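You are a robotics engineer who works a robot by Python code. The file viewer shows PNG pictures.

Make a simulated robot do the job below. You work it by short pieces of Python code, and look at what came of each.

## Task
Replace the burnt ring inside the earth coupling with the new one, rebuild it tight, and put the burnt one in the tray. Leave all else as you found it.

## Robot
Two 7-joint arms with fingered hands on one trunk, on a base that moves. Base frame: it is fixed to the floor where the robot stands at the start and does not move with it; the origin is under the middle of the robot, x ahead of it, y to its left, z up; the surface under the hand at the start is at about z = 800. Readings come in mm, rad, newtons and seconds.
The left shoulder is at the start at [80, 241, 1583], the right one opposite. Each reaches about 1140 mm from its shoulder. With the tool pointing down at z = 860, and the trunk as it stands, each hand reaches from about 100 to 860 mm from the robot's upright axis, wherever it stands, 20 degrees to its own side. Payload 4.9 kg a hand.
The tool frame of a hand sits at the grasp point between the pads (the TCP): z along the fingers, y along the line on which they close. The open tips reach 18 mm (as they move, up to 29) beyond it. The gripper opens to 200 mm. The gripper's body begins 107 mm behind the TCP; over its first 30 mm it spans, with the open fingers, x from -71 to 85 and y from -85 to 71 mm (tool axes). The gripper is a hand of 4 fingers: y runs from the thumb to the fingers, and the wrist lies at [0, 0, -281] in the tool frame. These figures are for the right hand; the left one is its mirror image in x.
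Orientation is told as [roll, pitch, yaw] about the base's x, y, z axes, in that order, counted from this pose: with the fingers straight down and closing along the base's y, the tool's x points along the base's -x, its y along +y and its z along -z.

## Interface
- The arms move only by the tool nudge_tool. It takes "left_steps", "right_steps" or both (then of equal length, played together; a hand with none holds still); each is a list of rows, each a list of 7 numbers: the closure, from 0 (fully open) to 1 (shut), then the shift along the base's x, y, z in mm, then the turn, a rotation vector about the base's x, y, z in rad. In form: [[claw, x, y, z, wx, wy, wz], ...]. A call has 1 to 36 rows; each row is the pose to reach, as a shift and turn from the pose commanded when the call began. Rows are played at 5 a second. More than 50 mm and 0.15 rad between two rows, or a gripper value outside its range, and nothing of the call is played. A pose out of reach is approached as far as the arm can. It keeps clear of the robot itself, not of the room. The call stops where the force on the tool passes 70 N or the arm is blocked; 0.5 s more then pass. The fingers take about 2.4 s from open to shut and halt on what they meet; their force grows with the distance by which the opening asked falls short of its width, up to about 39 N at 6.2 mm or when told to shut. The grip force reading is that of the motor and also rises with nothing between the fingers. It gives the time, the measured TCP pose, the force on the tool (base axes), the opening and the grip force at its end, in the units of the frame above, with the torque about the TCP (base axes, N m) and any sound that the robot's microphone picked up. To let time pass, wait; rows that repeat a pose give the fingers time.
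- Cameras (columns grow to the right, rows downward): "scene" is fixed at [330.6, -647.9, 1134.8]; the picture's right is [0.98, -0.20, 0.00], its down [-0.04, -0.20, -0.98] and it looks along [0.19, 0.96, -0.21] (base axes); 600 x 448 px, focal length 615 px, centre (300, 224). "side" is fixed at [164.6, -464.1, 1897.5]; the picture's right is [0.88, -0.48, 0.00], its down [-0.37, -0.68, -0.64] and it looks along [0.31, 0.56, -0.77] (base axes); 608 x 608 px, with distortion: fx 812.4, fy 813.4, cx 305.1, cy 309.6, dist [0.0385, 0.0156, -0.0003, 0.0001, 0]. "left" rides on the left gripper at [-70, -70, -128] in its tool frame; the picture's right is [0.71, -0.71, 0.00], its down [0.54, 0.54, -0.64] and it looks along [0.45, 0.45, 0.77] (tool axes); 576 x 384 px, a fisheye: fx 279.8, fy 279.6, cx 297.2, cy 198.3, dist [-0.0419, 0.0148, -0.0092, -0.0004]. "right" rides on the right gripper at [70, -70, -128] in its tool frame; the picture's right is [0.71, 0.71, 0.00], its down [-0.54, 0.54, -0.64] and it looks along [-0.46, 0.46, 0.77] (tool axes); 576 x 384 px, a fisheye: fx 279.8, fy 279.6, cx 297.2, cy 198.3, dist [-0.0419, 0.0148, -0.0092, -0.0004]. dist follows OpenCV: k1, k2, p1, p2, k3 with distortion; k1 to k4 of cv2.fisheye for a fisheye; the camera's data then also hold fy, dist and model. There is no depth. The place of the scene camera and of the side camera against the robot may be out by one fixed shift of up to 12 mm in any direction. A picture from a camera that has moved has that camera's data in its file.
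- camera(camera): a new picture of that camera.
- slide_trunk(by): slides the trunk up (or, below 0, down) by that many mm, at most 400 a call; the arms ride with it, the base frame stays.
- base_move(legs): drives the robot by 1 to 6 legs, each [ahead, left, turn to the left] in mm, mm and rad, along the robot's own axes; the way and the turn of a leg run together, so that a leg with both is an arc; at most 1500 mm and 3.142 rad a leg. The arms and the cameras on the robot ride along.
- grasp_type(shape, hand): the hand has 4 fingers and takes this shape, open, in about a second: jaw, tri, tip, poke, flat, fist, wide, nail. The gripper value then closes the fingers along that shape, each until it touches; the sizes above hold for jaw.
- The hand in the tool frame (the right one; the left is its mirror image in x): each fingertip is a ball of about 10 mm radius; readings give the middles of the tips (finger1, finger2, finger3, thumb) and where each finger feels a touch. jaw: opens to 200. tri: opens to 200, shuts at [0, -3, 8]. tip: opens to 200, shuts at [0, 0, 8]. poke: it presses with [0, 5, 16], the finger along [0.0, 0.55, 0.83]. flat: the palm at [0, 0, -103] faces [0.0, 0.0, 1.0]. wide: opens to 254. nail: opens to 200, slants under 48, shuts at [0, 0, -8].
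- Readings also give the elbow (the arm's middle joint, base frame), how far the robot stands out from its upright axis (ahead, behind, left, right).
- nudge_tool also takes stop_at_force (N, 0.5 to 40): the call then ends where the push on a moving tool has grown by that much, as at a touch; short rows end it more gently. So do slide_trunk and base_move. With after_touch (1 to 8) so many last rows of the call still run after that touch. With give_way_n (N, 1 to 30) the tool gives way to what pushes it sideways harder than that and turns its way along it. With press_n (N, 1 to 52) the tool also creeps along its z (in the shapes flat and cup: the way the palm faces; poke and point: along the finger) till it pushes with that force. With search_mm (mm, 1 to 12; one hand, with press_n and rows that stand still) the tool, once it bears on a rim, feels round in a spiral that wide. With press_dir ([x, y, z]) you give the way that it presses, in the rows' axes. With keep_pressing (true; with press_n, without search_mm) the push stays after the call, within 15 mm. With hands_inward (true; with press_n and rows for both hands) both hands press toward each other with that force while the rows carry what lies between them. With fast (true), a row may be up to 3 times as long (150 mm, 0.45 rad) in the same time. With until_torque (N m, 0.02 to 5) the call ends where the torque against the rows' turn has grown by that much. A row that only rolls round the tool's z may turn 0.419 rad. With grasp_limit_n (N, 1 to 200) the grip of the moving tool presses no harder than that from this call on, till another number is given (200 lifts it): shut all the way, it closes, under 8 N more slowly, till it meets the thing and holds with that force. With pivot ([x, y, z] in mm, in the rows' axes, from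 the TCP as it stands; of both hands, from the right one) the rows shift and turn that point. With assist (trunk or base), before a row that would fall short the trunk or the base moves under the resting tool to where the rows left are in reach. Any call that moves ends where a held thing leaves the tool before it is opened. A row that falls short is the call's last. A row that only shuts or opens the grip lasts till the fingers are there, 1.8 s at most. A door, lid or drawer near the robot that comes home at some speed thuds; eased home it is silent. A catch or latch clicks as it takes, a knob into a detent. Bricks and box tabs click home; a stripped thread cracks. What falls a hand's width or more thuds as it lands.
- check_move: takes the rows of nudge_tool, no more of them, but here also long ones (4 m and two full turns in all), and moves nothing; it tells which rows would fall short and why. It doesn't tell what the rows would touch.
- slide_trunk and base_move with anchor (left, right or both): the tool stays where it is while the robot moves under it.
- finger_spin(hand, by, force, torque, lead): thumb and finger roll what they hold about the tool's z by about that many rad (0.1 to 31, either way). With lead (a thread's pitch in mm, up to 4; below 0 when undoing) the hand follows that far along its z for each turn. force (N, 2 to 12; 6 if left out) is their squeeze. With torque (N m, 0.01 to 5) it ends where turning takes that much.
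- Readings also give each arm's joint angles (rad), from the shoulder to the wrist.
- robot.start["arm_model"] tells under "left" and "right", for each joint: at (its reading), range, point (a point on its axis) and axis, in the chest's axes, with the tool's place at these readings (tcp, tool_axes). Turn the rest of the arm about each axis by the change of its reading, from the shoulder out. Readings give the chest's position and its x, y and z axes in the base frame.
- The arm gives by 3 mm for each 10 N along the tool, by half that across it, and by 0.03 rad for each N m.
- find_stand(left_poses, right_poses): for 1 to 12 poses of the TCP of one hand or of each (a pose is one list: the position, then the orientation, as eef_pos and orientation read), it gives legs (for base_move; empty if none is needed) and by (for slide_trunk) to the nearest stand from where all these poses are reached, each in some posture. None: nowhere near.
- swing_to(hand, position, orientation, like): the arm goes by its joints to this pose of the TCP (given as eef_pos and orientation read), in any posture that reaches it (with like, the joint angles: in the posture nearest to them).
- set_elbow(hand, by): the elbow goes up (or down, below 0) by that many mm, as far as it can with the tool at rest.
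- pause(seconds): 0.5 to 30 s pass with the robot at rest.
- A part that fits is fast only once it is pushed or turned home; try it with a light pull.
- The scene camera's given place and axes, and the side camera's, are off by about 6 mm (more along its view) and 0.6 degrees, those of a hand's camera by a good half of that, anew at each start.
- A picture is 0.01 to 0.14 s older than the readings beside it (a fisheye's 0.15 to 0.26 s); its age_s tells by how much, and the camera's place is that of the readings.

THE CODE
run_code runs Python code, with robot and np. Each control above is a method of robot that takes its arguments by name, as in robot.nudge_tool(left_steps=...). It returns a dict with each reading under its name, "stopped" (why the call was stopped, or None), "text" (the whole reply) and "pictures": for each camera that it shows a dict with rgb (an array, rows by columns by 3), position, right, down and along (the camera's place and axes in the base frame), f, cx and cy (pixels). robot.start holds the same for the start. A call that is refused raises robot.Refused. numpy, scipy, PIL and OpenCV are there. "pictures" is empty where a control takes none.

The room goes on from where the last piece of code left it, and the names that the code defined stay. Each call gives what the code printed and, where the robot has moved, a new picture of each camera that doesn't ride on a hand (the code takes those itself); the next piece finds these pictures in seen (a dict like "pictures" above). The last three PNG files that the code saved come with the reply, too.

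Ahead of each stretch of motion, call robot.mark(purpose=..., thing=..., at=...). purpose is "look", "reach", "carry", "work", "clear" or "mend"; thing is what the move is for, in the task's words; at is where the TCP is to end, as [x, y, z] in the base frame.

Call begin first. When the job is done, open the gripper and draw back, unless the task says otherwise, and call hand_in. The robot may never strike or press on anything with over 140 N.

Request:
begin()

```text
The code runs in /workdir/runs/start0.
t: 0.0
left_eef_pos: [610.7, 421.7, 1019.1]
left_orientation: [0.0, 0.001, 0.0]
left_contact_force: [0.9, -0.8, -0.6]
left_moment: [-0.01, 0.0, -0.02]
left_opening: 200.1
left_finger_force: 0.1
left_shape: jaw
left_fingertips: [[-110.0, 0.1, 7.6], [-0.1, 110.2, 8.3], [110.1, -0.3, 8.6], [-0.4, -109.7, 7.7]]
left_joint angles: [0.152, 0.288, 0.218, 1.726, -0.066, -2.004, 1.182]
left_elbow: [243.8, 278.2, 1165.9]
right_eef_pos: [667.7, -110.5, 975.2]
right_orientation: [-0.001, 0.001, 0.0]
right_contact_force: [-0.7, -0.2, -0.1]
right_moment: [-0.03, -0.01, -0.04]
right_opening: 199.9
right_finger_force: 0.1
right_shape: jaw
right_fingertips: [[108.9, -0.9, 7.9], [-0.1, 108.9, 7.4], [-109.0, 0.5, 6.7], [0.2, -109.5, 7.8]]
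right_joint angles: [0.157, 0.382, -0.504, 1.525, 0.188, -1.855, -1.201]
right_elbow: [282.0, -254.7, 1176.2]
trunk travel left (down, up): [-601.0, 239.0]
robot x, y, heading: [0.8, -2.3, -0.005]
stands out: [788.0, 300.0, 543.0, 329.0]
chest position: [5.8, 0.7, 1582.6]
chest axes: [[1.0, 0.0, -0.0041], [0.0, 1.0, -0.0007], [0.0041, 0.0007, 1.0]]
at 0 s; pictures: scene, side
```

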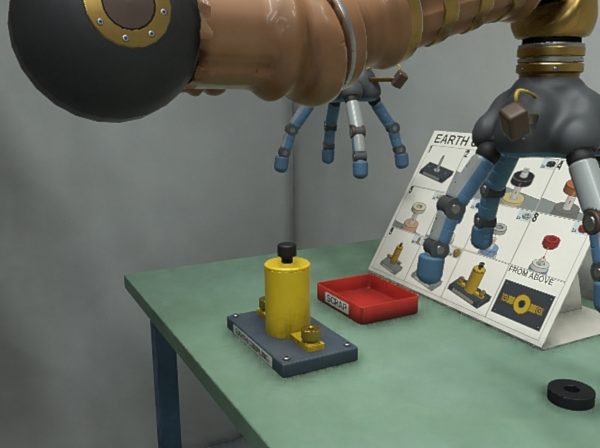

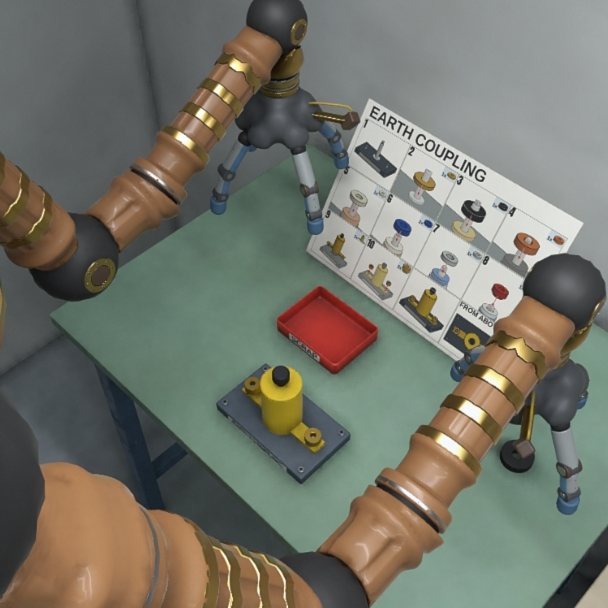

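```python
from PIL import Image
import cv2
print(robot.start.keys())
print(robot.start.get('arm_model'))
pics={}
for c in ['scene','side','left','right']:
    r=robot.camera(camera=c)
    pics[c]=r['pictures'][c]
    print(c,{k:v for k,v in pics[c].items() if k!='rgb'})
def up(rgb,box,s,name):
    x0,y0,x1,y1=box
    im=Image.fromarray(rgb[y0:y1,x0:x1]).resize(((x1-x0)*s,(y1-y0)*s),Image.BICUBIC)
    im.save(name)
up(pics['side']['rgb'],(290,80,600,380),4,'a.png')
up(pics['left']['rgb'],(0,0,576,384),2,'b.png')
up(pics['right']['rgb'],(0,0,576,384),2,'c.png')
```

```text
dict_keys(['stopped', 'text', 't', 'left_eef_pos', 'left_orientation', 'left_contact_force', 'left_moment', 'left_opening', 'left_finger_force', 'left_shape', 'left_fingertips', 'left_joint angles', 'left_elbow', 'right_eef_pos', 'right_orientation', 'right_contact_force', 'right_moment', 'right_opening', 'right_finger_force', 'right_shape', 'right_fingertips', 'right_joint angles', 'right_elbow', 'trunk travel left (down, up)', 'robot x, y, heading', 'stands out', 'chest position', 'chest axes', 'pictures', 'arm_model'])
{'left': {'at': [0.15254, 0.28833, 0.21764, 1.72526, -0.0665, -2.00329, 1.18106], 'range': [[-1.8675, 1.8675], [-1.15192, 2.16421], [-2.56563, 2.56563], [0.03491, 2.56563], [-2.86234, 2.86234], [-2.00713, 2.00713], [-3.00197, 3.00197]], 'point': [[73.1, 239.7, 110.9], [73.6, 239.8, 0.6], [111.8, 245.7, -127.8], [237.9, 274.2, -415.9], [365.8, 323.7, -397.1], [600.7, 420.4, -277.7], [601.2, 420.5, -347.7]], 'axis': [[-0.0041, -0.0007, 1.0], [0.152, -0.9884, -0.0001], [-0.2849, -0.0439, 0.9576], [0.3528, -0.9336, 0.0621], [-0.8369, -0.3445, -0.4254], [0.3798, -0.9251, 0.002], [-0.0072, -0.0008, 1.0]], 'slides': [False, False, False, False, False, False, False], 'tcp': [602.7, 420.6, -558.4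], 'tool_axes': [[-1.0, 0.0001, -0.0072], [0.0001, 1.0, 0.0008], [0.0072, 0.0008, -1.0]]}, 'right': {'at': [0.15691, 0.38188, -0.50492, 1.52559, 0.18762, -1.85581, -1.20009], 'range': [[-1.8675, 1.8675], [-1.15192, 2.16421], [-2.56563, 2.56563], [0.03491, 2.56563], [-2.86234, 2.86234], [-2.00713, 2.00713], [-3.00197, 3.00197]], 'point': [[73.1, -242.2, 110.6], [73.6, -242.1, 0.3], [123.5, -249.8, -124.0], [276.1, -253.3, -400.4], [407.8, -210.4, -401.4], [658.3, -112.9, -320.6], [658.8, -112.8, -390.6]], 'axis': [[0.0041, 0.0007, -1.0], [-0.1563, -0.9877, -0.0013], [0.3718, -0.0576, -0.9265], [0.3058, -0.9348, 0.1808], [0.8925, 0.3476, 0.2876], [0.3623, -0.9321, 0.0022], [0.0071, 0.0004, -1.0]], 'slides': [False, False, False, False, False, False, False], 'tcp': [660.3, -112.8, -601.3], 'tool_axes': [[-1.0, -0.0001, -0.0071], [-0.0001, 1.0, 0.0004], [0.0071, 0.0004, -1.0]]}}
scene {'position': array([ 330.6, -647.9, 1134.8]), 'right': array([ 0.9802, -0.198 ,  0.    ]), 'down': array([-0.0412, -0.2038, -0.9781]), 'along': array([ 0.1936,  0.9588, -0.2079]), 'f': 615.4, 'cx': 300.0, 'cy': 224.0, 'age_s': 0.073}
side {'position': array([ 164.6, -464.1, 1897.5]), 'right': array([ 0.8757, -0.4828,  0.    ]), 'down': array([-0.373 , -0.6765, -0.635 ]), 'along': array([ 0.3066,  0.5561, -0.7725]), 'f': 812.4, 'cx': 305.1, 'cy': 309.6, 'fy': 813.4, 'dist': array([ 0.0385,  0.0156, -0.0003,  0.0001,  0.    ]), 'model': 'radial', 'age_s': 0.093}
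left {'position': array([ 681.1,  353. , 1146.7]), 'right': array([-0.7073, -0.707 ,  0.    ]), 'down': array([-0.5415,  0.5417,  0.6429]), 'along': array([-0.4545,  0.4547, -0.766 ]), 'f': 279.8, 'cx': 297.2, 'cy': 198.3, 'fy': 279.6, 'dist': array([-0.0419,  0.0148, -0.0092, -0.0004]), 'model': 'fisheye', 'age_s': 0.243}
right {'position': array([ 598.3, -182. , 1103.7]), 'right': array([-0.7073,  0.7069,  0.0017]), 'down': array([0.5426, 0.5414, 0.6422]), 'along': array([ 0.453 ,  0.4552, -0.7665]), 'f': 279.8, 'cx': 297.2, 'cy': 198.3, 'fy': 279.6, 'dist': array([-0.0419,  0.0148, -0.0092, -0.0004]), 'model': 'fisheye', 'age_s': 0.159}
at 0 s; pictures: a.png, b.png, c.png
```

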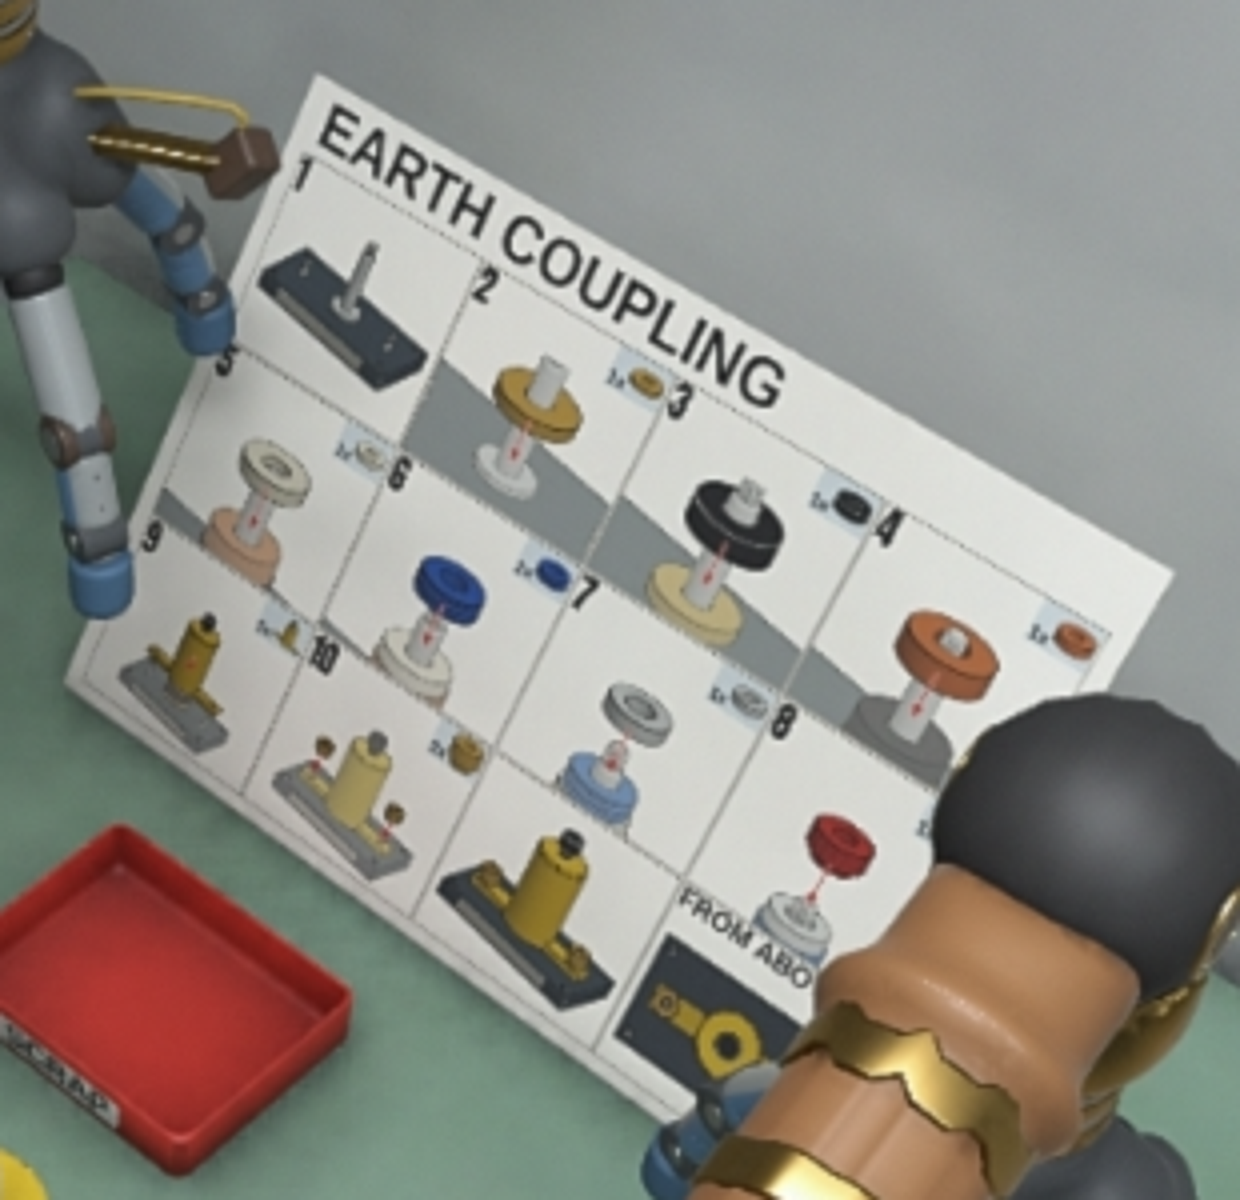

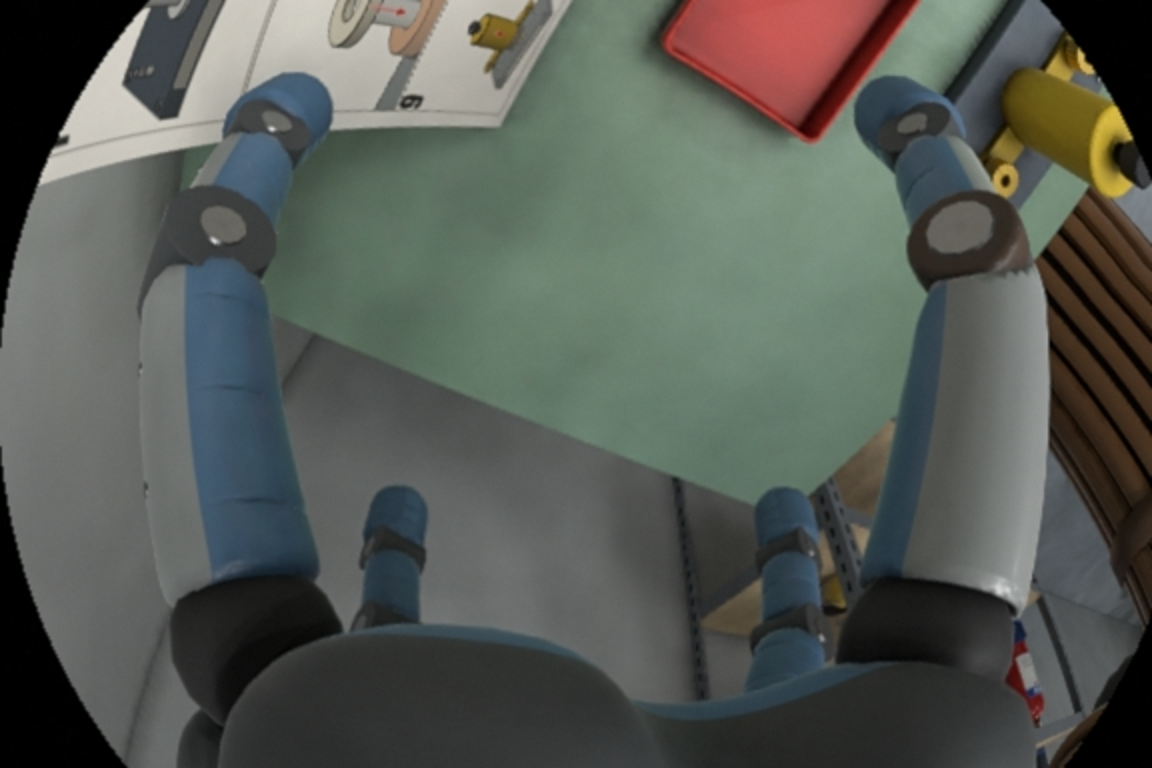

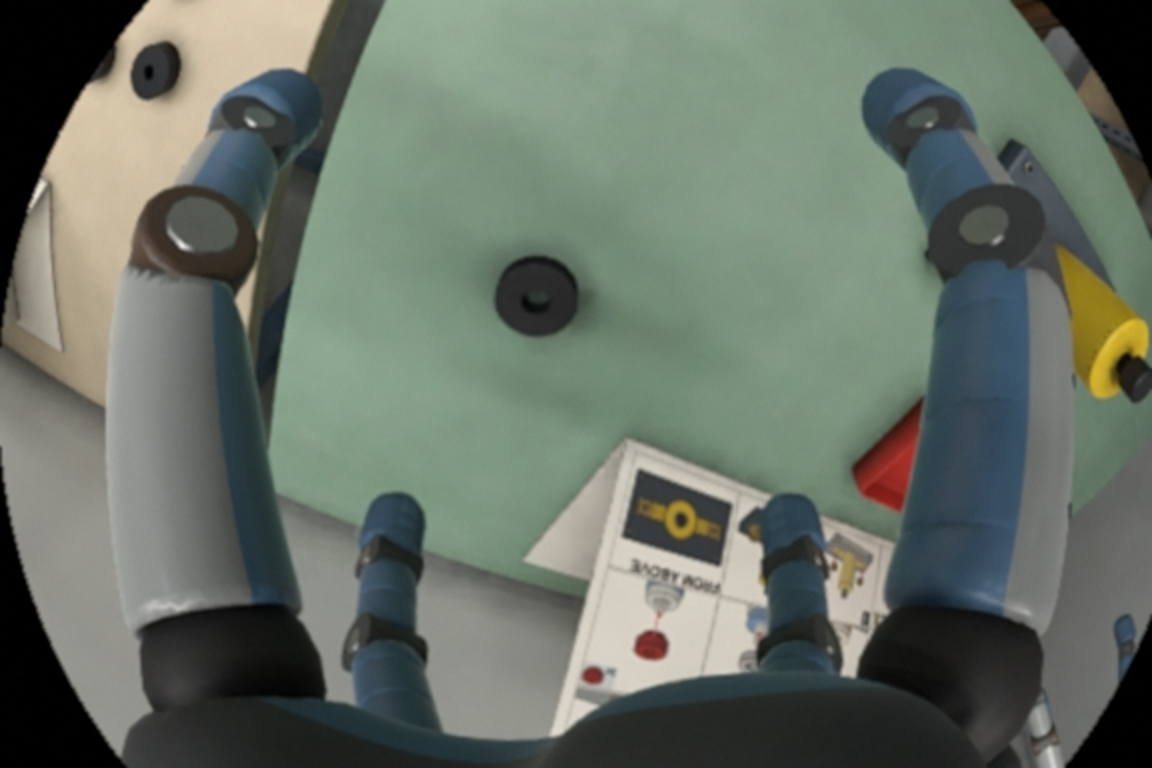

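```python
def avg(c,n=6):
    a=[]
    for i in range(n):
        p=robot.camera(camera=c)['pictures'][c]; a.append(p['rgb'].astype(np.float32))
    p=dict(p); p['rgb']=np.clip(np.mean(a,0),0,255).astype(np.uint8); return p
P0={c:avg(c) for c in ['scene','side','left','right']}
up(P0['scene']['rgb'],(210,225,380,390),7,'a.png')
up(P0['side']['rgb'],(205,350,365,495),7,'b.png')
up(P0['scene']['rgb'],(360,120,600,360),5,'c.png')
```

```text
at 0 s; pictures: a.png, b.png, c.png
```

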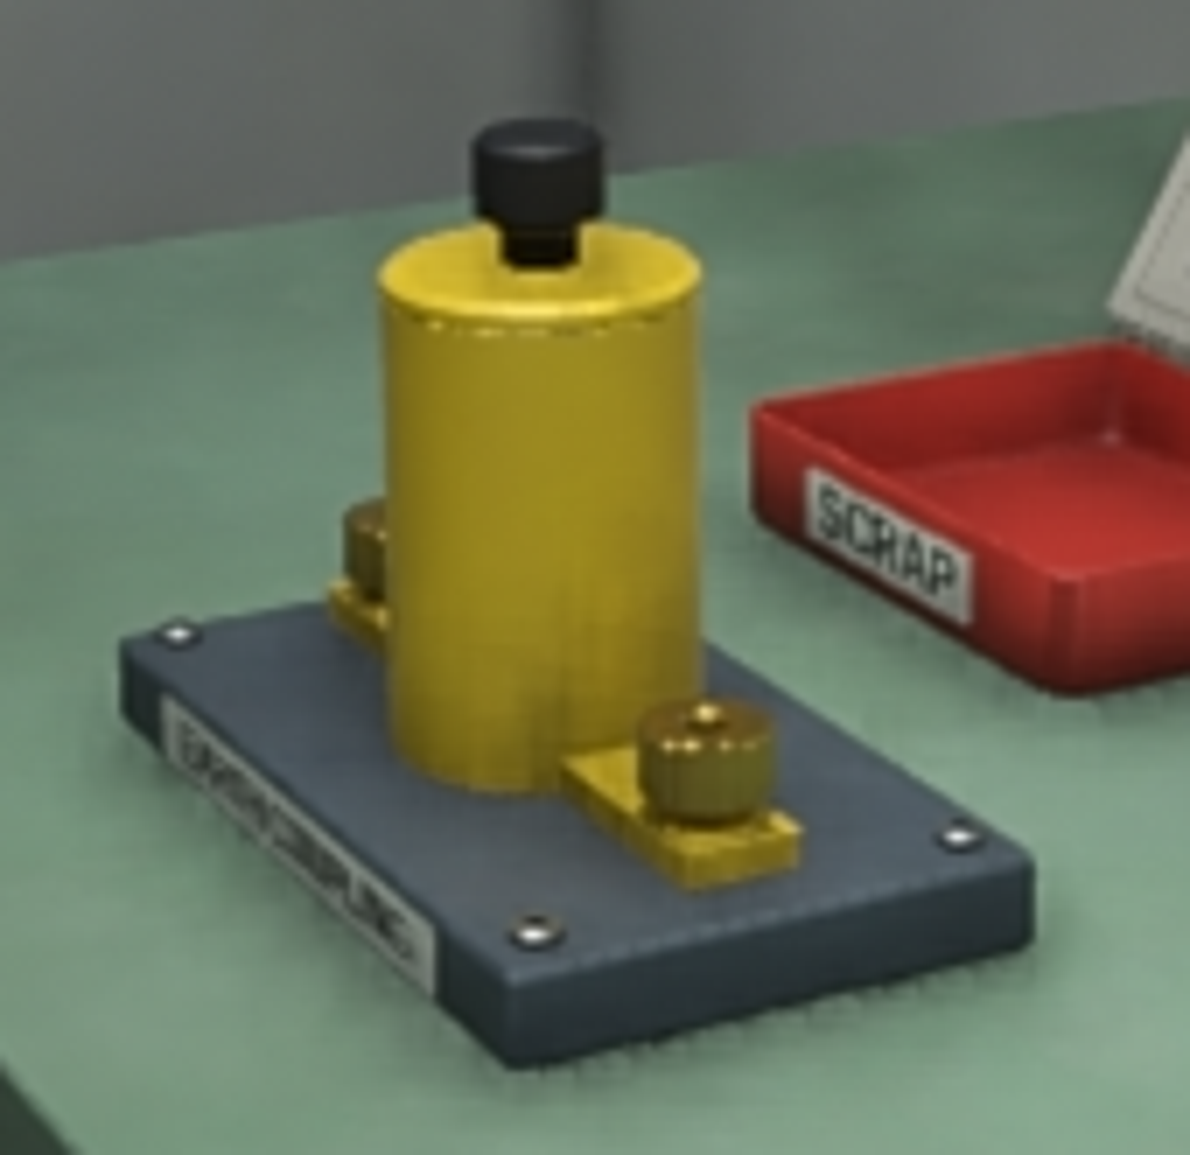

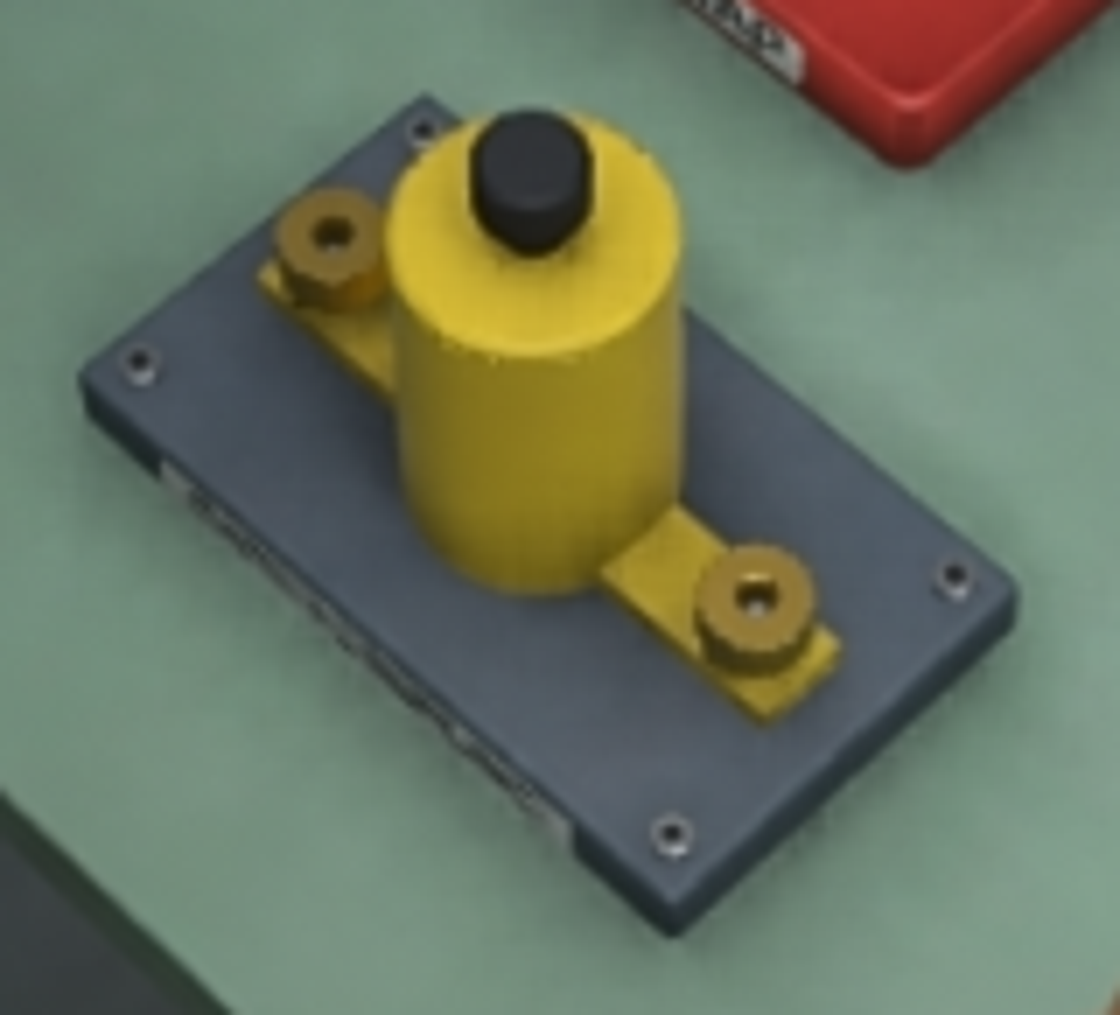

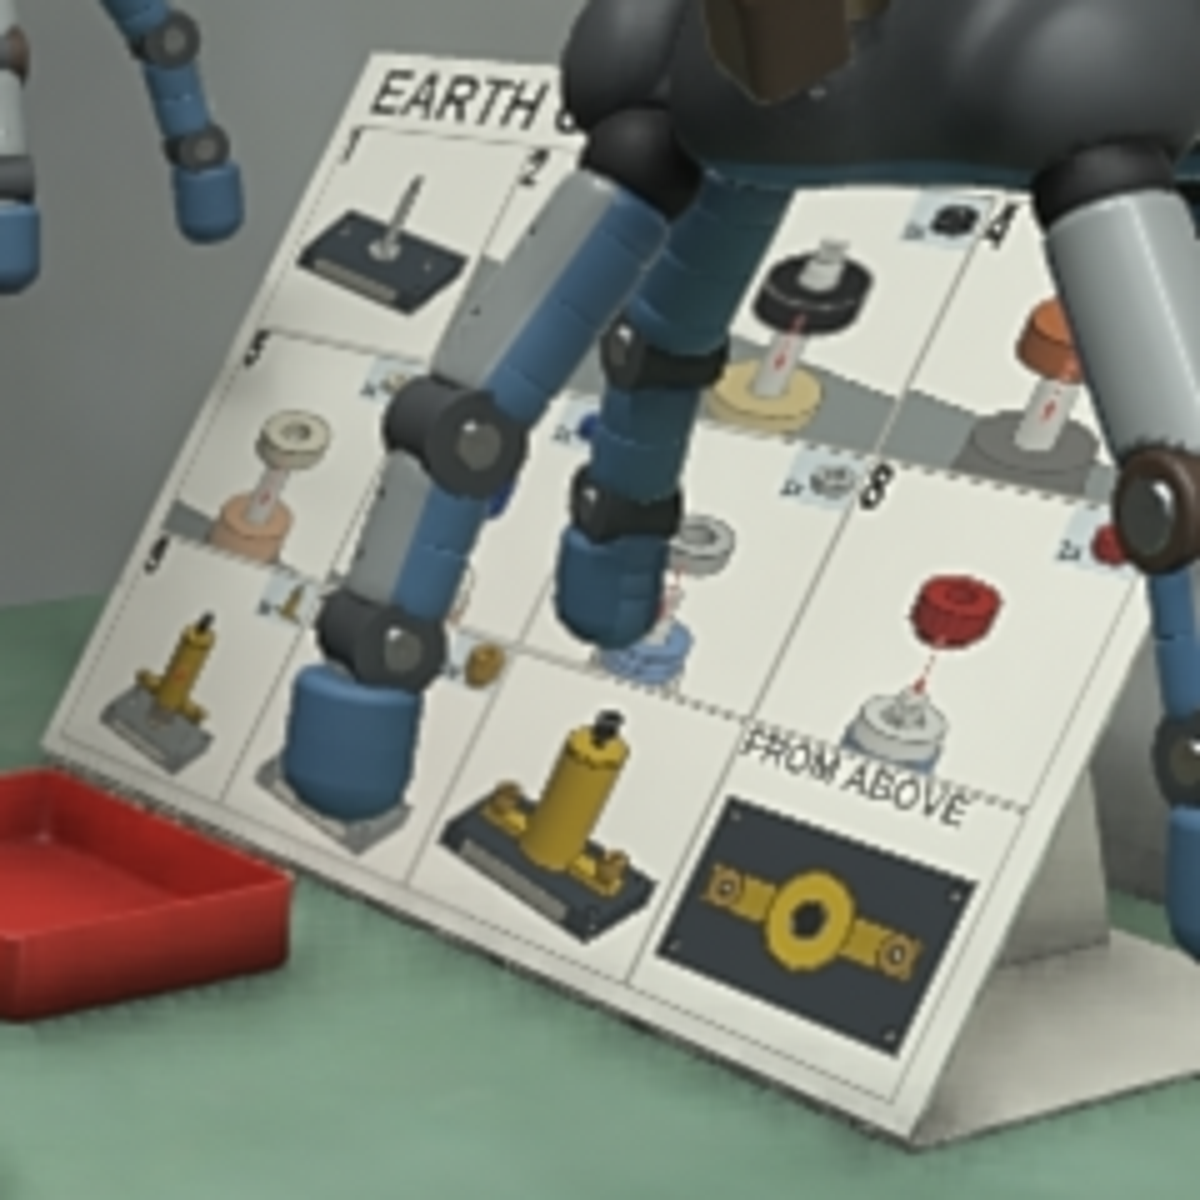

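```python
from scipy.spatial.transform import Rotation as Rot
from scipy.optimize import least_squares
np.set_printoptions(precision=2,suppress=True,linewidth=160)
def camR(p): 
    R=np.array([p['right'],p['down'],p['along']],float)
    u,s,vt=np.linalg.svd(R); return u@vt
def Kof(p): return np.array([[p['f'],0,p['cx']],[0,p.get('fy',p['f']),p['cy']],[0,0,1.]])
def proj(p,X):
    X=np.atleast_2d(np.array(X,float)); Xc=(X-p['position'])@camR(p).T
    if p.get('model')=='fisheye':
        r=np.hypot(Xc[:,0],Xc[:,1]); th=np.arctan2(r,Xc[:,2]); k=p['dist']
        td=th*(1+k[0]*th**2+k[1]*th**4+k[2]*th**6+k[3]*th**8)
        s=td/np.maximum(r,1e-9)
        return np.c_[p['f']*Xc[:,0]*s+p['cx'],p['fy']*Xc[:,1]*s+p['cy']]
    d=np.array(p.get('dist',np.zeros(5)),float)
    return cv2.projectPoints(Xc.reshape(-1,1,3),np.zeros(3),np.zeros(3),Kof(p),d)[0].reshape(-1,2)
def ray(p,uv):
    uv=np.array(uv,float)
    if p.get('model')=='fisheye':
        x=(uv[0]-p['cx'])/p['f'];y=(uv[1]-p['cy'])/p['fy'];td=np.hypot(x,y);k=p['dist'];th=td
        for i in range(20): th=td/(1+k[0]*th**2+k[1]*th**4+k[2]*th**6+k[3]*th**8)
        d=np.array([x/td*np.sin(th),y/td*np.sin(th),np.cos(th)])
    else:
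        n=cv2.undistortPoints(uv.reshape(1,1,2),Kof(p),np.array(p.get('dist',np.zeros(5)),float))[0,0]
        d=np.array([n[0],n[1],1.])
    d=camR(p).T@d; return d/np.linalg.norm(d)
def onz(p,uv,z):
    d=ray(p,uv); return p['position']+d*(z-p['position'][2])/d[2]
def tri(obs):
    A=np.zeros((3,3));b=np.zeros(3)
    for p,uv in obs:
        d=ray(p,uv);M=np.eye(3)-np.outer(d,d);A+=M;b+=M@p['position']
    X=np.linalg.solve(A,b)
    return X,[np.round(proj(p,X)[0]-uv,1) for p,uv in obs]
def px(box,s,u,v): return np.array([box[0]+(u+.5)/s-.5,box[1]+(v+.5)/s-.5])
sc=lambda u,v:(P0['scene'],px((210,225),7,u,v)); sd=lambda u,v:(P0['side'],px((205,350),7,u,v))
for n,a,b in [('knob',(538,140),(530,162)),('cover top',(540,270),(533,235)),('nutR',(706,720),(757,598)),('scrNR',(536,930),(671,835)),('scrFR',(958,835),(954,577)),('scrNL',(177,633),(140,364)),('cornerNR bottom',(520,1068),(675,938))]:
    print(n,tri([sc(*a),sd(*b)]))
print('ring',tri([(P0['scene'],np.array([570.5,388.])),(P0['right'],np.array([268.,149]))]))
print(onz(P0['side'],sd(333,234)[1],838))
up(P0['scene']['rgb'],(520,355,600,425),12,'a.png')
up(P0['right']['rgb'],(228,110,310,190),12,'b.png')
up(P0['left']['rgb'],(456,0,576,130),8,'c.png')
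```

```text
knob (array([465.39, 143.53, 934.43]), [array([-4.7,  1.1]), array([ 4.1, -1.9])])
cover top (array([465.37, 143.06, 908.65]), [array([-4.8,  1.2]), array([ 4.1, -2. ])])
nutR (array([484.42,  79.62, 839.59]), [array([-5.2,  1.3]), array([ 4.1, -1.9])])
scrNR (array([447.76,  51.56, 813.97]), [array([-5.3,  1.3]), array([ 4. , -2.1])])
scrFR (array([531.81,  75.79, 814.88]), [array([-4.9,  1.1]), array([ 3.9, -1.7])])
scrNL (array([399.85, 213.94, 813.49]), [array([-4.6,  1.2]), array([ 3.8, -2.2])])
cornerNR bottom (array([442.28,  39.3 , 793.94]), [array([-5.6,  1.5]), array([ 4.2, -2.3])])
ring (array([743.14, -91.27, 815.82]), [array([-4.2,  0.4]), array([-3.4,  1.3])])
[440.25 208.19 838.  ]
at 0 s; pictures: a.png, b.png, c.png
```

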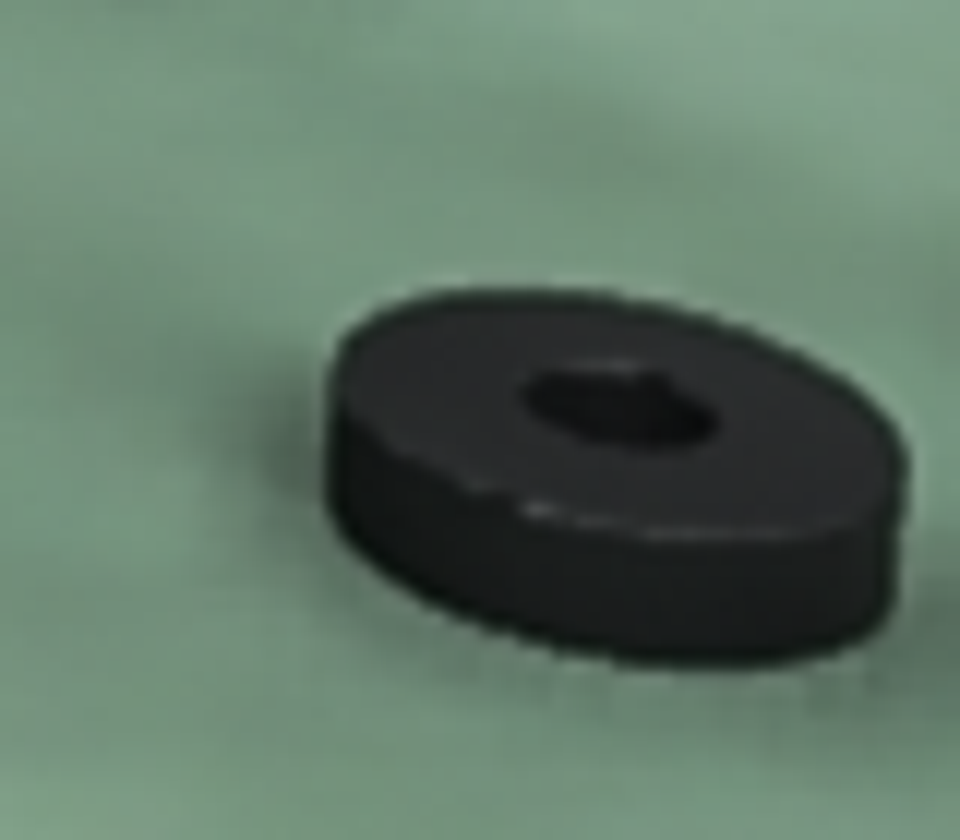

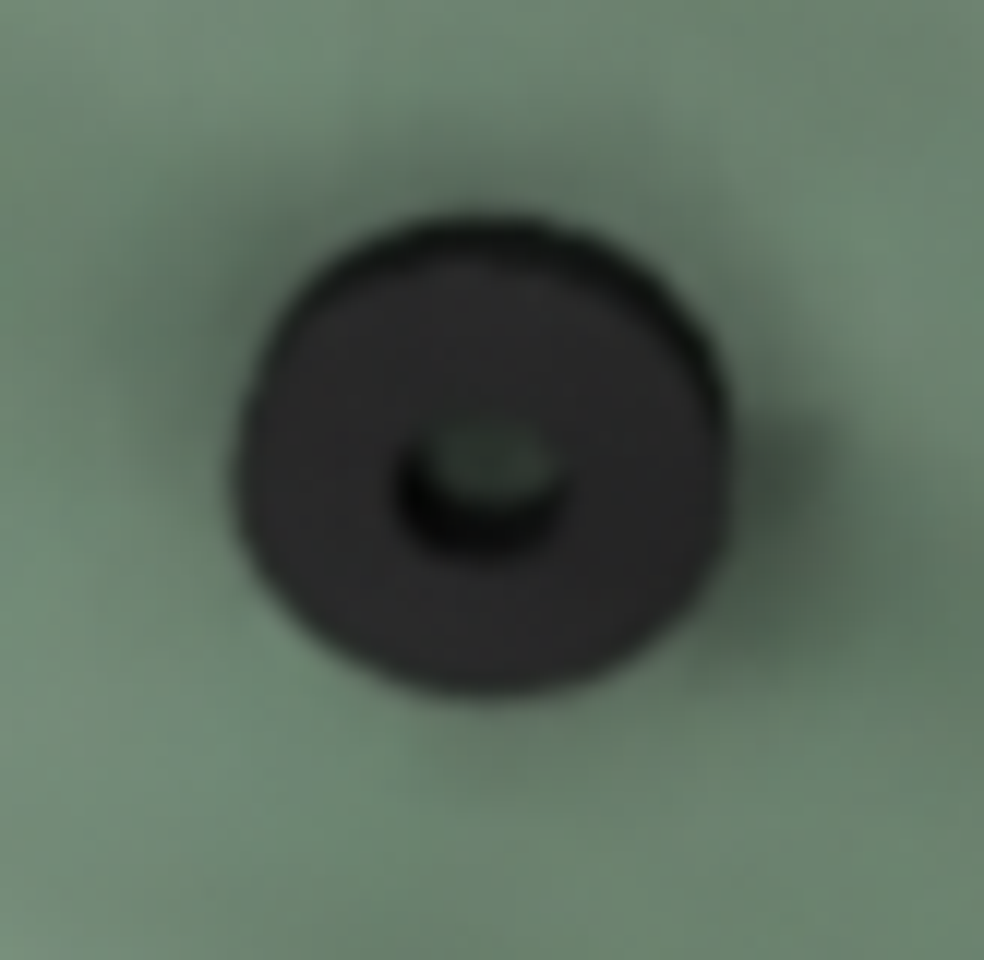

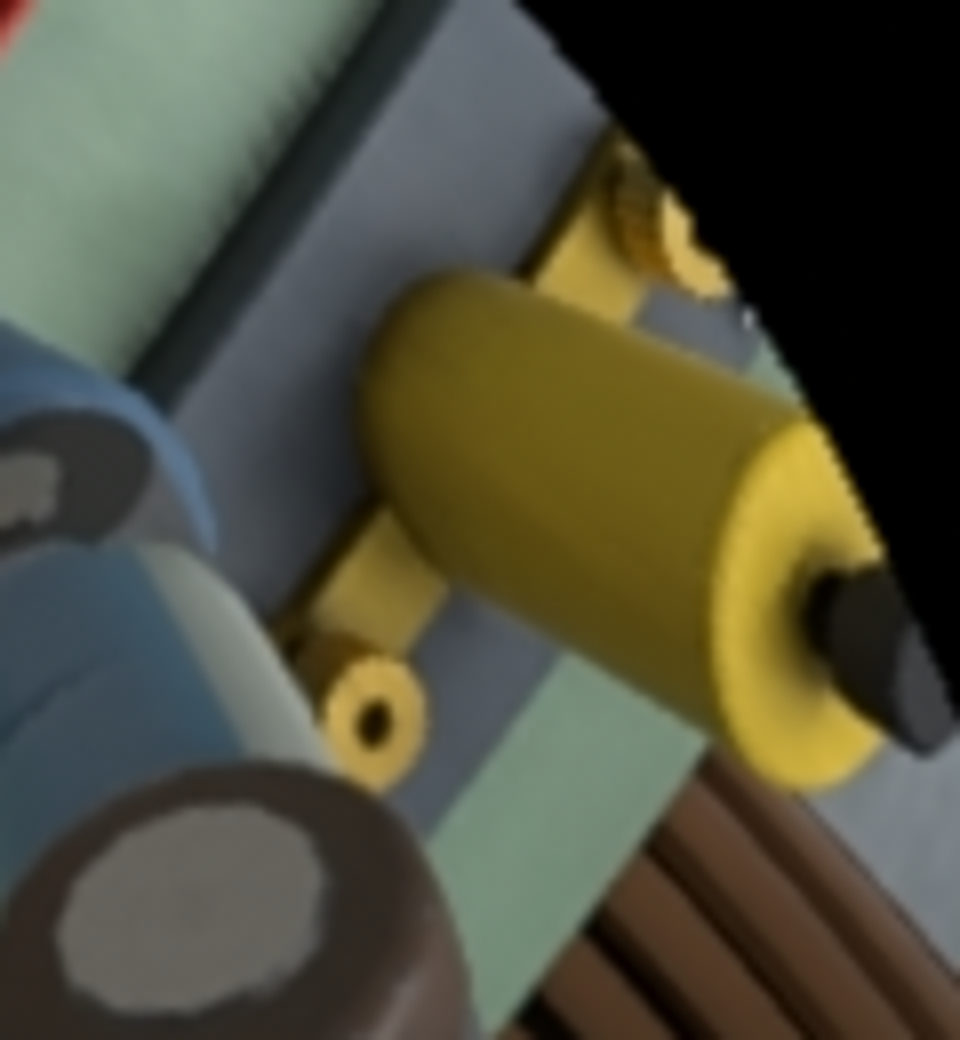

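```python
from PIL import ImageDraw
R0=np.diag([-1.,1,-1])
def Rtool(o): return Rot.from_euler('xyz',o).as_matrix()@R0
def tips(r,h): return np.array(r[h+'_eef_pos'])+np.array(r[h+'_fingertips'])@Rtool(r[h+'_orientation']).T
S=robot.start
def view(p,box,s,name=None,pts=(),curves=(),gain=1.0):
    x0,y0,x1,y1=[int(v) for v in box]
    im=Image.fromarray(np.clip(p['rgb']*float(gain),0,255).astype(np.uint8)).crop((x0,y0,x1,y1)).resize(((x1-x0)*s,(y1-y0)*s),Image.BICUBIC)
    d=ImageDraw.Draw(im)
    f=lambda uv:((uv[0]-x0+.5)*s-.5,(uv[1]-y0+.5)*s-.5)
    for X in pts:
        u,v=f(proj(p,X)[0]); d.line([u-6,v,u+6,v],fill=(255,0,255));d.line([u,v-6,u,v+6],fill=(255,0,255))
    for C in curves:
        d.line([f(uv) for uv in proj(p,C)],fill=(255,0,255))
    if name: im.save(name)
    return im
def ball(p,X,r):
    d=np.array(X)-p['position'];d=d/np.linalg.norm(d);a=np.cross(d,[0.3,0.1,1]);a/=np.linalg.norm(a);b=np.cross(d,a)
    t=np.linspace(0,2*np.pi,49)[:,None]; return np.array(X)+r*(np.cos(t)*a+np.sin(t)*b)
def circ(X,r):
    t=np.linspace(0,2*np.pi,61); return np.array(X)+np.c_[r*np.cos(t),r*np.sin(t),0*t]
def tile(ims,nc,name):
    w=max(i.width for i in ims);h=max(i.height for i in ims);nr=-(-len(ims)//nc)
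    o=Image.new('RGB',(w*nc,h*nr))
    for k,i in enumerate(ims):o.paste(i,(w*(k%nc),h*(k//nc)))
    o.save(name)
T=np.vstack([tips(S,'left'),tips(S,'right')])
for c,nm in [('scene','a.png'),('side','b.png')]:
    ims=[]
    for X in T:
        uv=proj(P0[c],X)[0]; u,v=np.round(uv).astype(int); print(c,X,uv,(u-20,v-20))
        ims.append(view(P0[c],(u-20,v-20,u+20,v+20),8,pts=[X],curves=[ball(P0[c],X,10)]))
    tile(ims,4,nm)
ims=[]
for c,TT in [('left',T[:4]),('right',T[4:])]:
    for X in TT:
        uv=proj(P0[c],X)[0]; u,v=np.round(uv).astype(int); print(c,X,uv,(u-40,v-40))
        ims.append(view(P0[c],(u-40,v-40,u+40,v+40),4,pts=[X],curves=[ball(P0[c],X,10)]))
tile(ims,4,'c.png')
```

```text
scene [ 720.69  421.8  1011.39] [393.18 162.09] (np.int64(373), np.int64(142))
scene [ 610.79  531.9  1010.8 ] [320.88 157.6 ] (np.int64(301), np.int64(138))
scene [ 500.59  421.4  1010.61] [274.42 165.27] (np.int64(254), np.int64(145))
scene [ 611.09  312.   1011.4 ] [352.24 170.8 ] (np.int64(332), np.int64(151))
scene [ 558.79 -111.41  967.41] [421.83 270.67] (np.int64(402), np.int64(251))
scene [667.79  -1.61 967.69] [473.22 239.27] (np.int64(453), np.int64(219))
scene [ 776.69 -110.01  968.39] [619.71 257.62] (np.int64(600), np.int64(238))
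scene [ 667.49 -220.01  967.51] [596.1  299.45] (np.int64(576), np.int64(279))
side [ 720.69  421.8  1011.39] [340.87 162.08] (np.int64(321), np.int64(142))
side [ 610.79  531.9  1010.8 ] [251.77 145.41] (np.int64(232), np.int64(125))
side [ 500.59  421.4  1010.61] [220.44 207.1 ] (np.int64(200), np.int64(187))
side [ 611.09  312.   1011.4 ] [315.67 225.89] (np.int64(296), np.int64(206))
side [ 558.79 -111.41  967.41] [442.7  471.03] (np.int64(423), np.int64(451))
side [667.79  -1.61 967.69] [461.67 374.41] (np.int64(442), np.int64(354))
side [ 776.69 -110.01  968.39] [575.49 400.15] (np.int64(555), np.int64(380))
side [ 667.49 -220.01  967.51] [566.64 502.66] (np.int64(547), np.int64(483))
left [ 720.69  421.8  1011.39] [150.5   62.19] (np.int64(111), np.int64(22))
left [ 610.79  531.9  1010.8 ] [204.16 255.99] (np.int64(164), np.int64(216))
left [ 500.59  421.4  1010.61] [393.11 255.47] (np.int64(353), np.int64(215))
left [ 611.09  312.   1011.4 ] [446.84  62.51] (np.int64(407), np.int64(23))
right [ 558.79 -111.41  967.41] [444.09  64.5 ] (np.int64(404), np.int64(25))
right [667.79  -1.61 967.69] [391.58 256.27] (np.int64(352), np.int64(216))
right [ 776.69 -110.01  968.39] [205.57 257.56] (np.int64(166), np.int64(218))
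right [ 667.49 -220.01  967.51] [152.45  64.21] (np.int64(112), np.int64(24))
at 0 s; pictures: a.png, b.png, c.png
```

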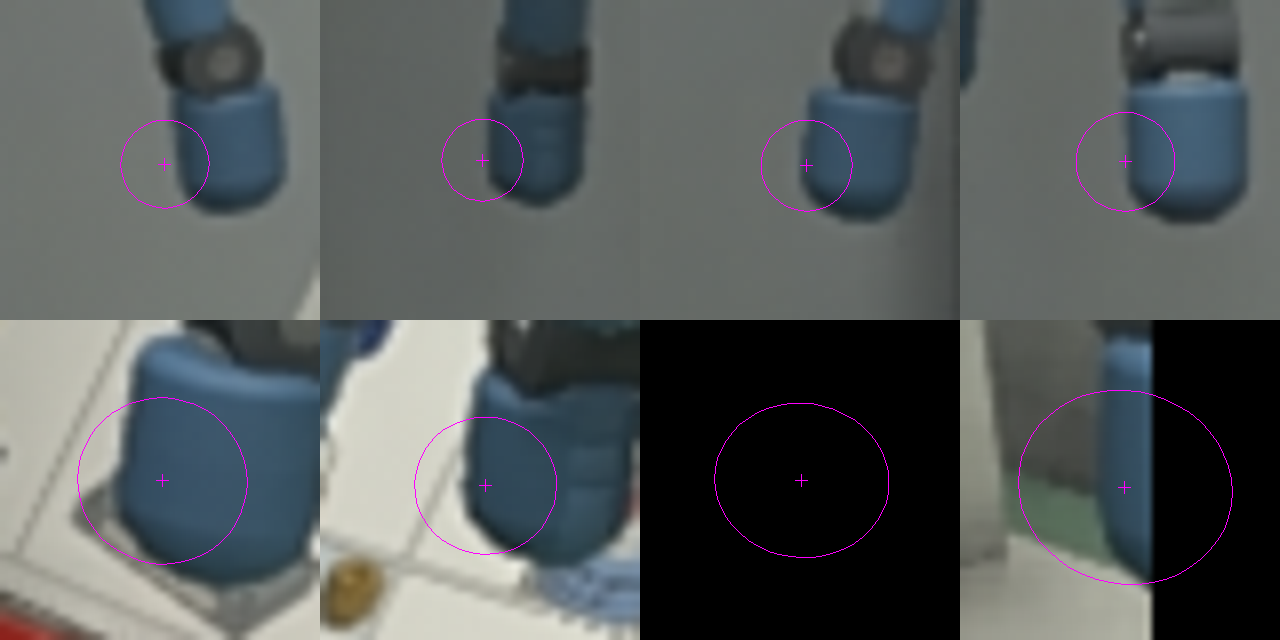

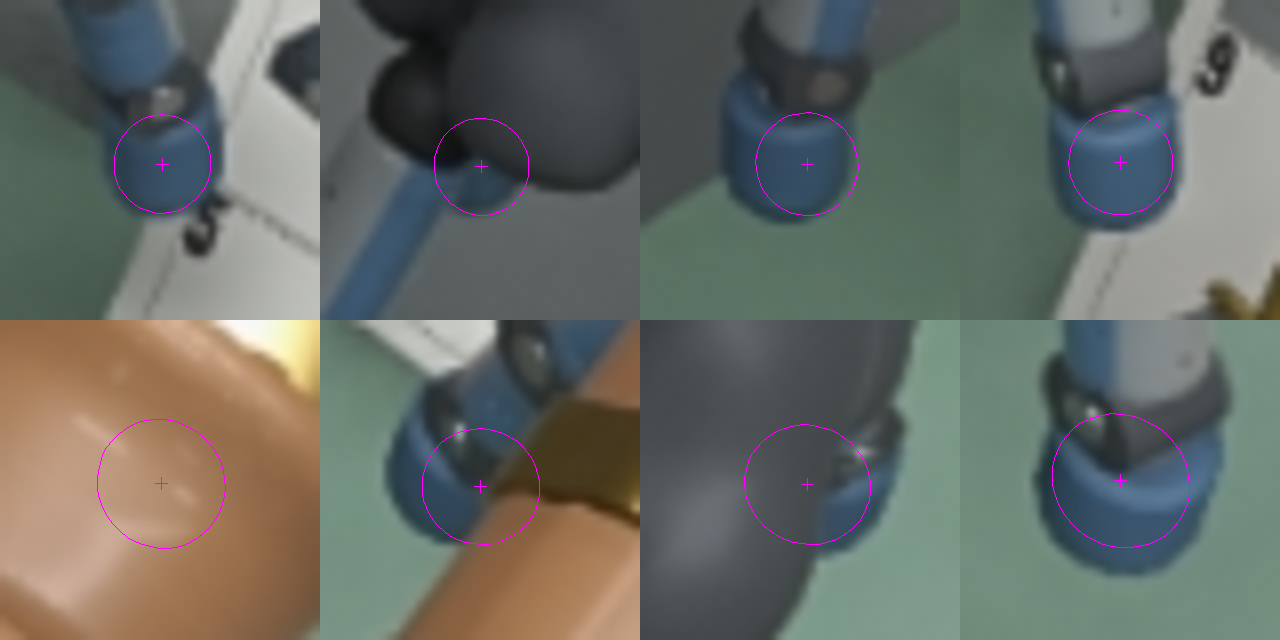

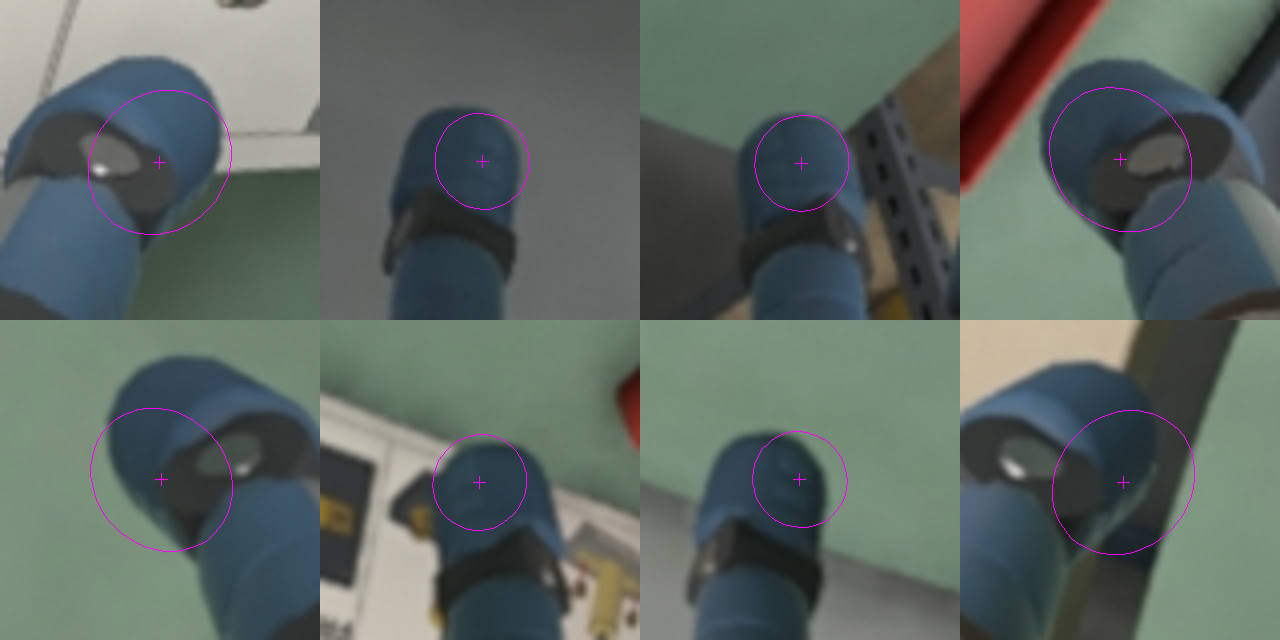

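```python
CAMS=['scene','side','left','right']
corr={c:np.zeros(6) for c in CAMS}   # shift (mm) and turn (rad) in the camera's own axes
for c in CAMS: P0[c]['name']=c
def fix(p,cr=None):
    k=corr[p['name']] if cr is None else cr
    R=camR(p); q=dict(p); q['position']=p['position']+R.T@k[:3]
    R2=Rot.from_rotvec(k[3:]).as_matrix().T@R
    q['right'],q['down'],q['along']=R2; return q
OBS=[]  # (picture, point name, uv, sigma)
KNOWN=[] # (picture, X, uv, sigma)
def ob(p,n,uv,s=0.5): OBS.append((p,n,np.array(uv,float),s))
for n,a,b in [('knob',(538,140),(530,162)),('ctop',(540,270),(533,235)),('nutR',(706,720),(757,598)),('sNR',(536,930),(671,835)),('sFR',(958,835),(954,577)),('sNL',(177,633),(140,364))]:
    ob(sc(*a)[0],n,sc(*a)[1]); ob(sd(*b)[0],n,sd(*b)[1])
ob(P0['side'],'nutL',sd(333,234)[1]); ob(P0['left'],'nutL',px((456,0),8,375,720)); ob(P0['side'],'sFL',sd(423,133)[1])
ob(P0['scene'],'new',px((520,355),12,620,408)); ob(P0['right'],'new',px((228,110),12,483,483))
for i,d in {0:(7.2,.8),1:(6.8,.8),2:(7.5,1.2),3:(7.6,1.2),4:(9.0,2.0),5:(7.8,1.5)}.items(): KNOWN.append((P0['scene'],T[i],proj(P0['scene'],T[i])[0]+d,0.8))
for i,d in {0:(-1.2,.5),2:(-1.3,.3),3:(-1.1,.8),5:(-1.8,.8),7:(-0.8,1.3)}.items(): KNOWN.append((P0['side'],T[i],proj(P0['side'],T[i])[0]+d,0.8))
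PTS={}
EXTRA=[]
def bundle(verbose=True):
    names=sorted({o[1] for o in OBS})
    for n in names:
        if n not in PTS:
            oo=[(fix(o[0]),o[2]) for o in OBS if o[1]==n]
            PTS[n]=tri(oo)[0] if len(oo)>1 else onz(*oo[0],815)
    def unpack(x): return {c:x[6*i:6*i+6]*np.array([1,1,1,.001,.001,.001]) for i,c in enumerate(CAMS)},{n:x[24+3*i:27+3*i] for i,n in enumerate(names)}
    def res(x):
        cr,pt=unpack(x); r=[]; cache={}
        def F(p):
            if id(p) not in cache: cache[id(p)]=fix(p,cr[p['name']])
            return cache[id(p)]
        for p,n,uv,s in OBS: r+=list((proj(F(p),pt[n])[0]-uv)/s)
        for p,X,uv,s in KNOWN: r+=list((proj(F(p),X)[0]-uv)/s)
        for c in CAMS:
            sp,sa=(7,.008) if c in('scene','side') else (2.5,.005)
            r+=list(cr[c][:3]/sp)+list(cr[c][3:]/sa)
        for f in EXTRA: r+=list(f(pt))
        return np.array(r)
    x0=np.concatenate([corr[c]*np.array([1,1,1,1000,1000,1000]) for c in CAMS]+[PTS[n] for n in names])
    s=least_squares(res,x0,loss='soft_l1',f_scale=2)
    cr,pt=unpack(s.x); corr.update(cr); PTS.update(pt)
    sg=np.sqrt(np.diag(np.linalg.pinv(s.jac.T@s.jac)))
    if verbose:
        for i,c in enumerate(CAMS): print(c,corr[c][:3],corr[c][3:]*1000,'sd',sg[6*i:6*i+6])
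        for i,n in enumerate(names): print(n,PTS[n],'sd',sg[24+3*i:27+3*i],[ (o[0]['name'][:2],np.round(proj(fix(o[0]),PTS[n])[0]-o[2],1).tolist()) for o in OBS if o[1]==n])
EXTRA.append(lambda p:[(p['sNR'][2]-p[k][2])/.2 for k in('sFR','sNL','sFL')]+[(p['nutR'][2]-p['nutL'][2])/.3]+list((p['knob']-p['ctop'])[:2]/.3)+list(((p['nutR']+p['nutL'])/2-p['ctop'])[:2]/.5))
bundle()
F0={c:fix(P0[c]) for c in CAMS}
print('card TL',tri([(F0['scene'],px((360,120),5,372,52)),(F0['side'],px((290,80),4,316,73))]))
print('card BL',tri([(F0['scene'],px((360,120),5,42,750)),(F0['side'],px((290,80),4,65,682))]))
print('card BR',tri([(F0['scene'],px((360,120),5,915,1145)),(F0['right'],np.array([313.5,219]))]))
for uv in [(320,287),(377,329),(335,366),(277,322)]: print('tray',onz(F0['side'],uv,822))
for uv in [(51,316),(310,146),(290,550),(608,545),(545,608)]: print('table',onz(F0['side'],uv,797))
for uv in [(135,245),(192,0)]: print('tableR',onz(F0['right'],uv,797))
```

```text
scene [-4.66 -3.01 -3.54] [-1.23 -7.72  1.64] sd [2.23 1.94 2.95 2.06 2.39 3.6 ]
side [1.1  0.19 1.99] [ 0.95  0.91 -1.38] sd [4.83 4.64 2.36 3.71 3.9  2.41]
left [-0.17  0.37  0.37] [-0.61 -0.59  0.3 ] sd [2.17 1.84 2.17 4.49 4.32 4.48]
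right [-0.11  0.04 -0.  ] [-0.06 -0.14 -0.03] sd [1.78 2.4  2.5  4.92 4.44 4.97]
ctop [460.08 140.54 912.96] sd [0.72 1.17 1.12] [('sc', [-0.0, 0.1]), ('si', [0.0, -0.2])]
knob [460.05 140.55 938.92] sd [0.72 1.18 1.08] [('sc', [0.1, 0.0]), ('si', [0.1, -0.0])]
new [739.89 -89.19 816.28] sd [3.04 3.74 2.63] [('sc', [-0.0, 0.0]), ('ri', [-0.0, 0.0])]
nutL [441.28 203.99 844.26] sd [0.95 1.35 1.25] [('si', [-0.0, 0.1]), ('le', [-0.0, 0.0])]
nutR [479.15  77.21 844.24] sd [0.86 1.29 1.23] [('sc', [-0.3, -0.1]), ('si', [0.2, 0.0])]
sFL [478.94 235.59 818.7 ] sd [1.18 1.65 1.37] [('si', [0.0, 0.0])]
sFR [526.74  74.52 818.7 ] sd [0.98 1.4  1.35] [('sc', [0.0, 0.1]), ('si', [-0.0, -0.0])]
sNL [394.28 209.82 818.7 ] sd [1.   1.67 1.36] [('sc', [0.2, 0.0]), ('si', [-0.2, 0.1])]
sNR [442.79  49.18 818.7 ] sd [0.96 1.37 1.35] [('sc', [-0.1, -0.1]), ('si', [0.1, -0.0])]
card TL (array([ 811.5 ,  485.42, 1066.32]), [array([ 0.2, -0. ]), array([-0.2,  0.1])])
card BL (array([671.59, 447.77, 803.54]), [array([ 0., -0.]), array([-0.,  0.])])
card BR (array([787.68,  41.9 , 803.58]), [array([-0.4,  0. ]), array([-0.3,  0.1])])
tray [641.84 342.57 822.  ]
tray [679.73 215.22 822.  ]
tray [579.66 183.4  822.  ]
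tray [539.49 309.35 822.  ]
table [211.17 527.61 797.  ]
table [827.21 711.94 797.  ]
table [374.68 -44.5  797.  ]
table [ 770.8  -251.69  797.  ]
table [ 636.27 -278.37  797.  ]
tableR [1092.55 -142.16  797.  ]
tableR [ 663.69 -274.91  797.  ]
at 0 s; pictures: none, as the robot has not moved
```

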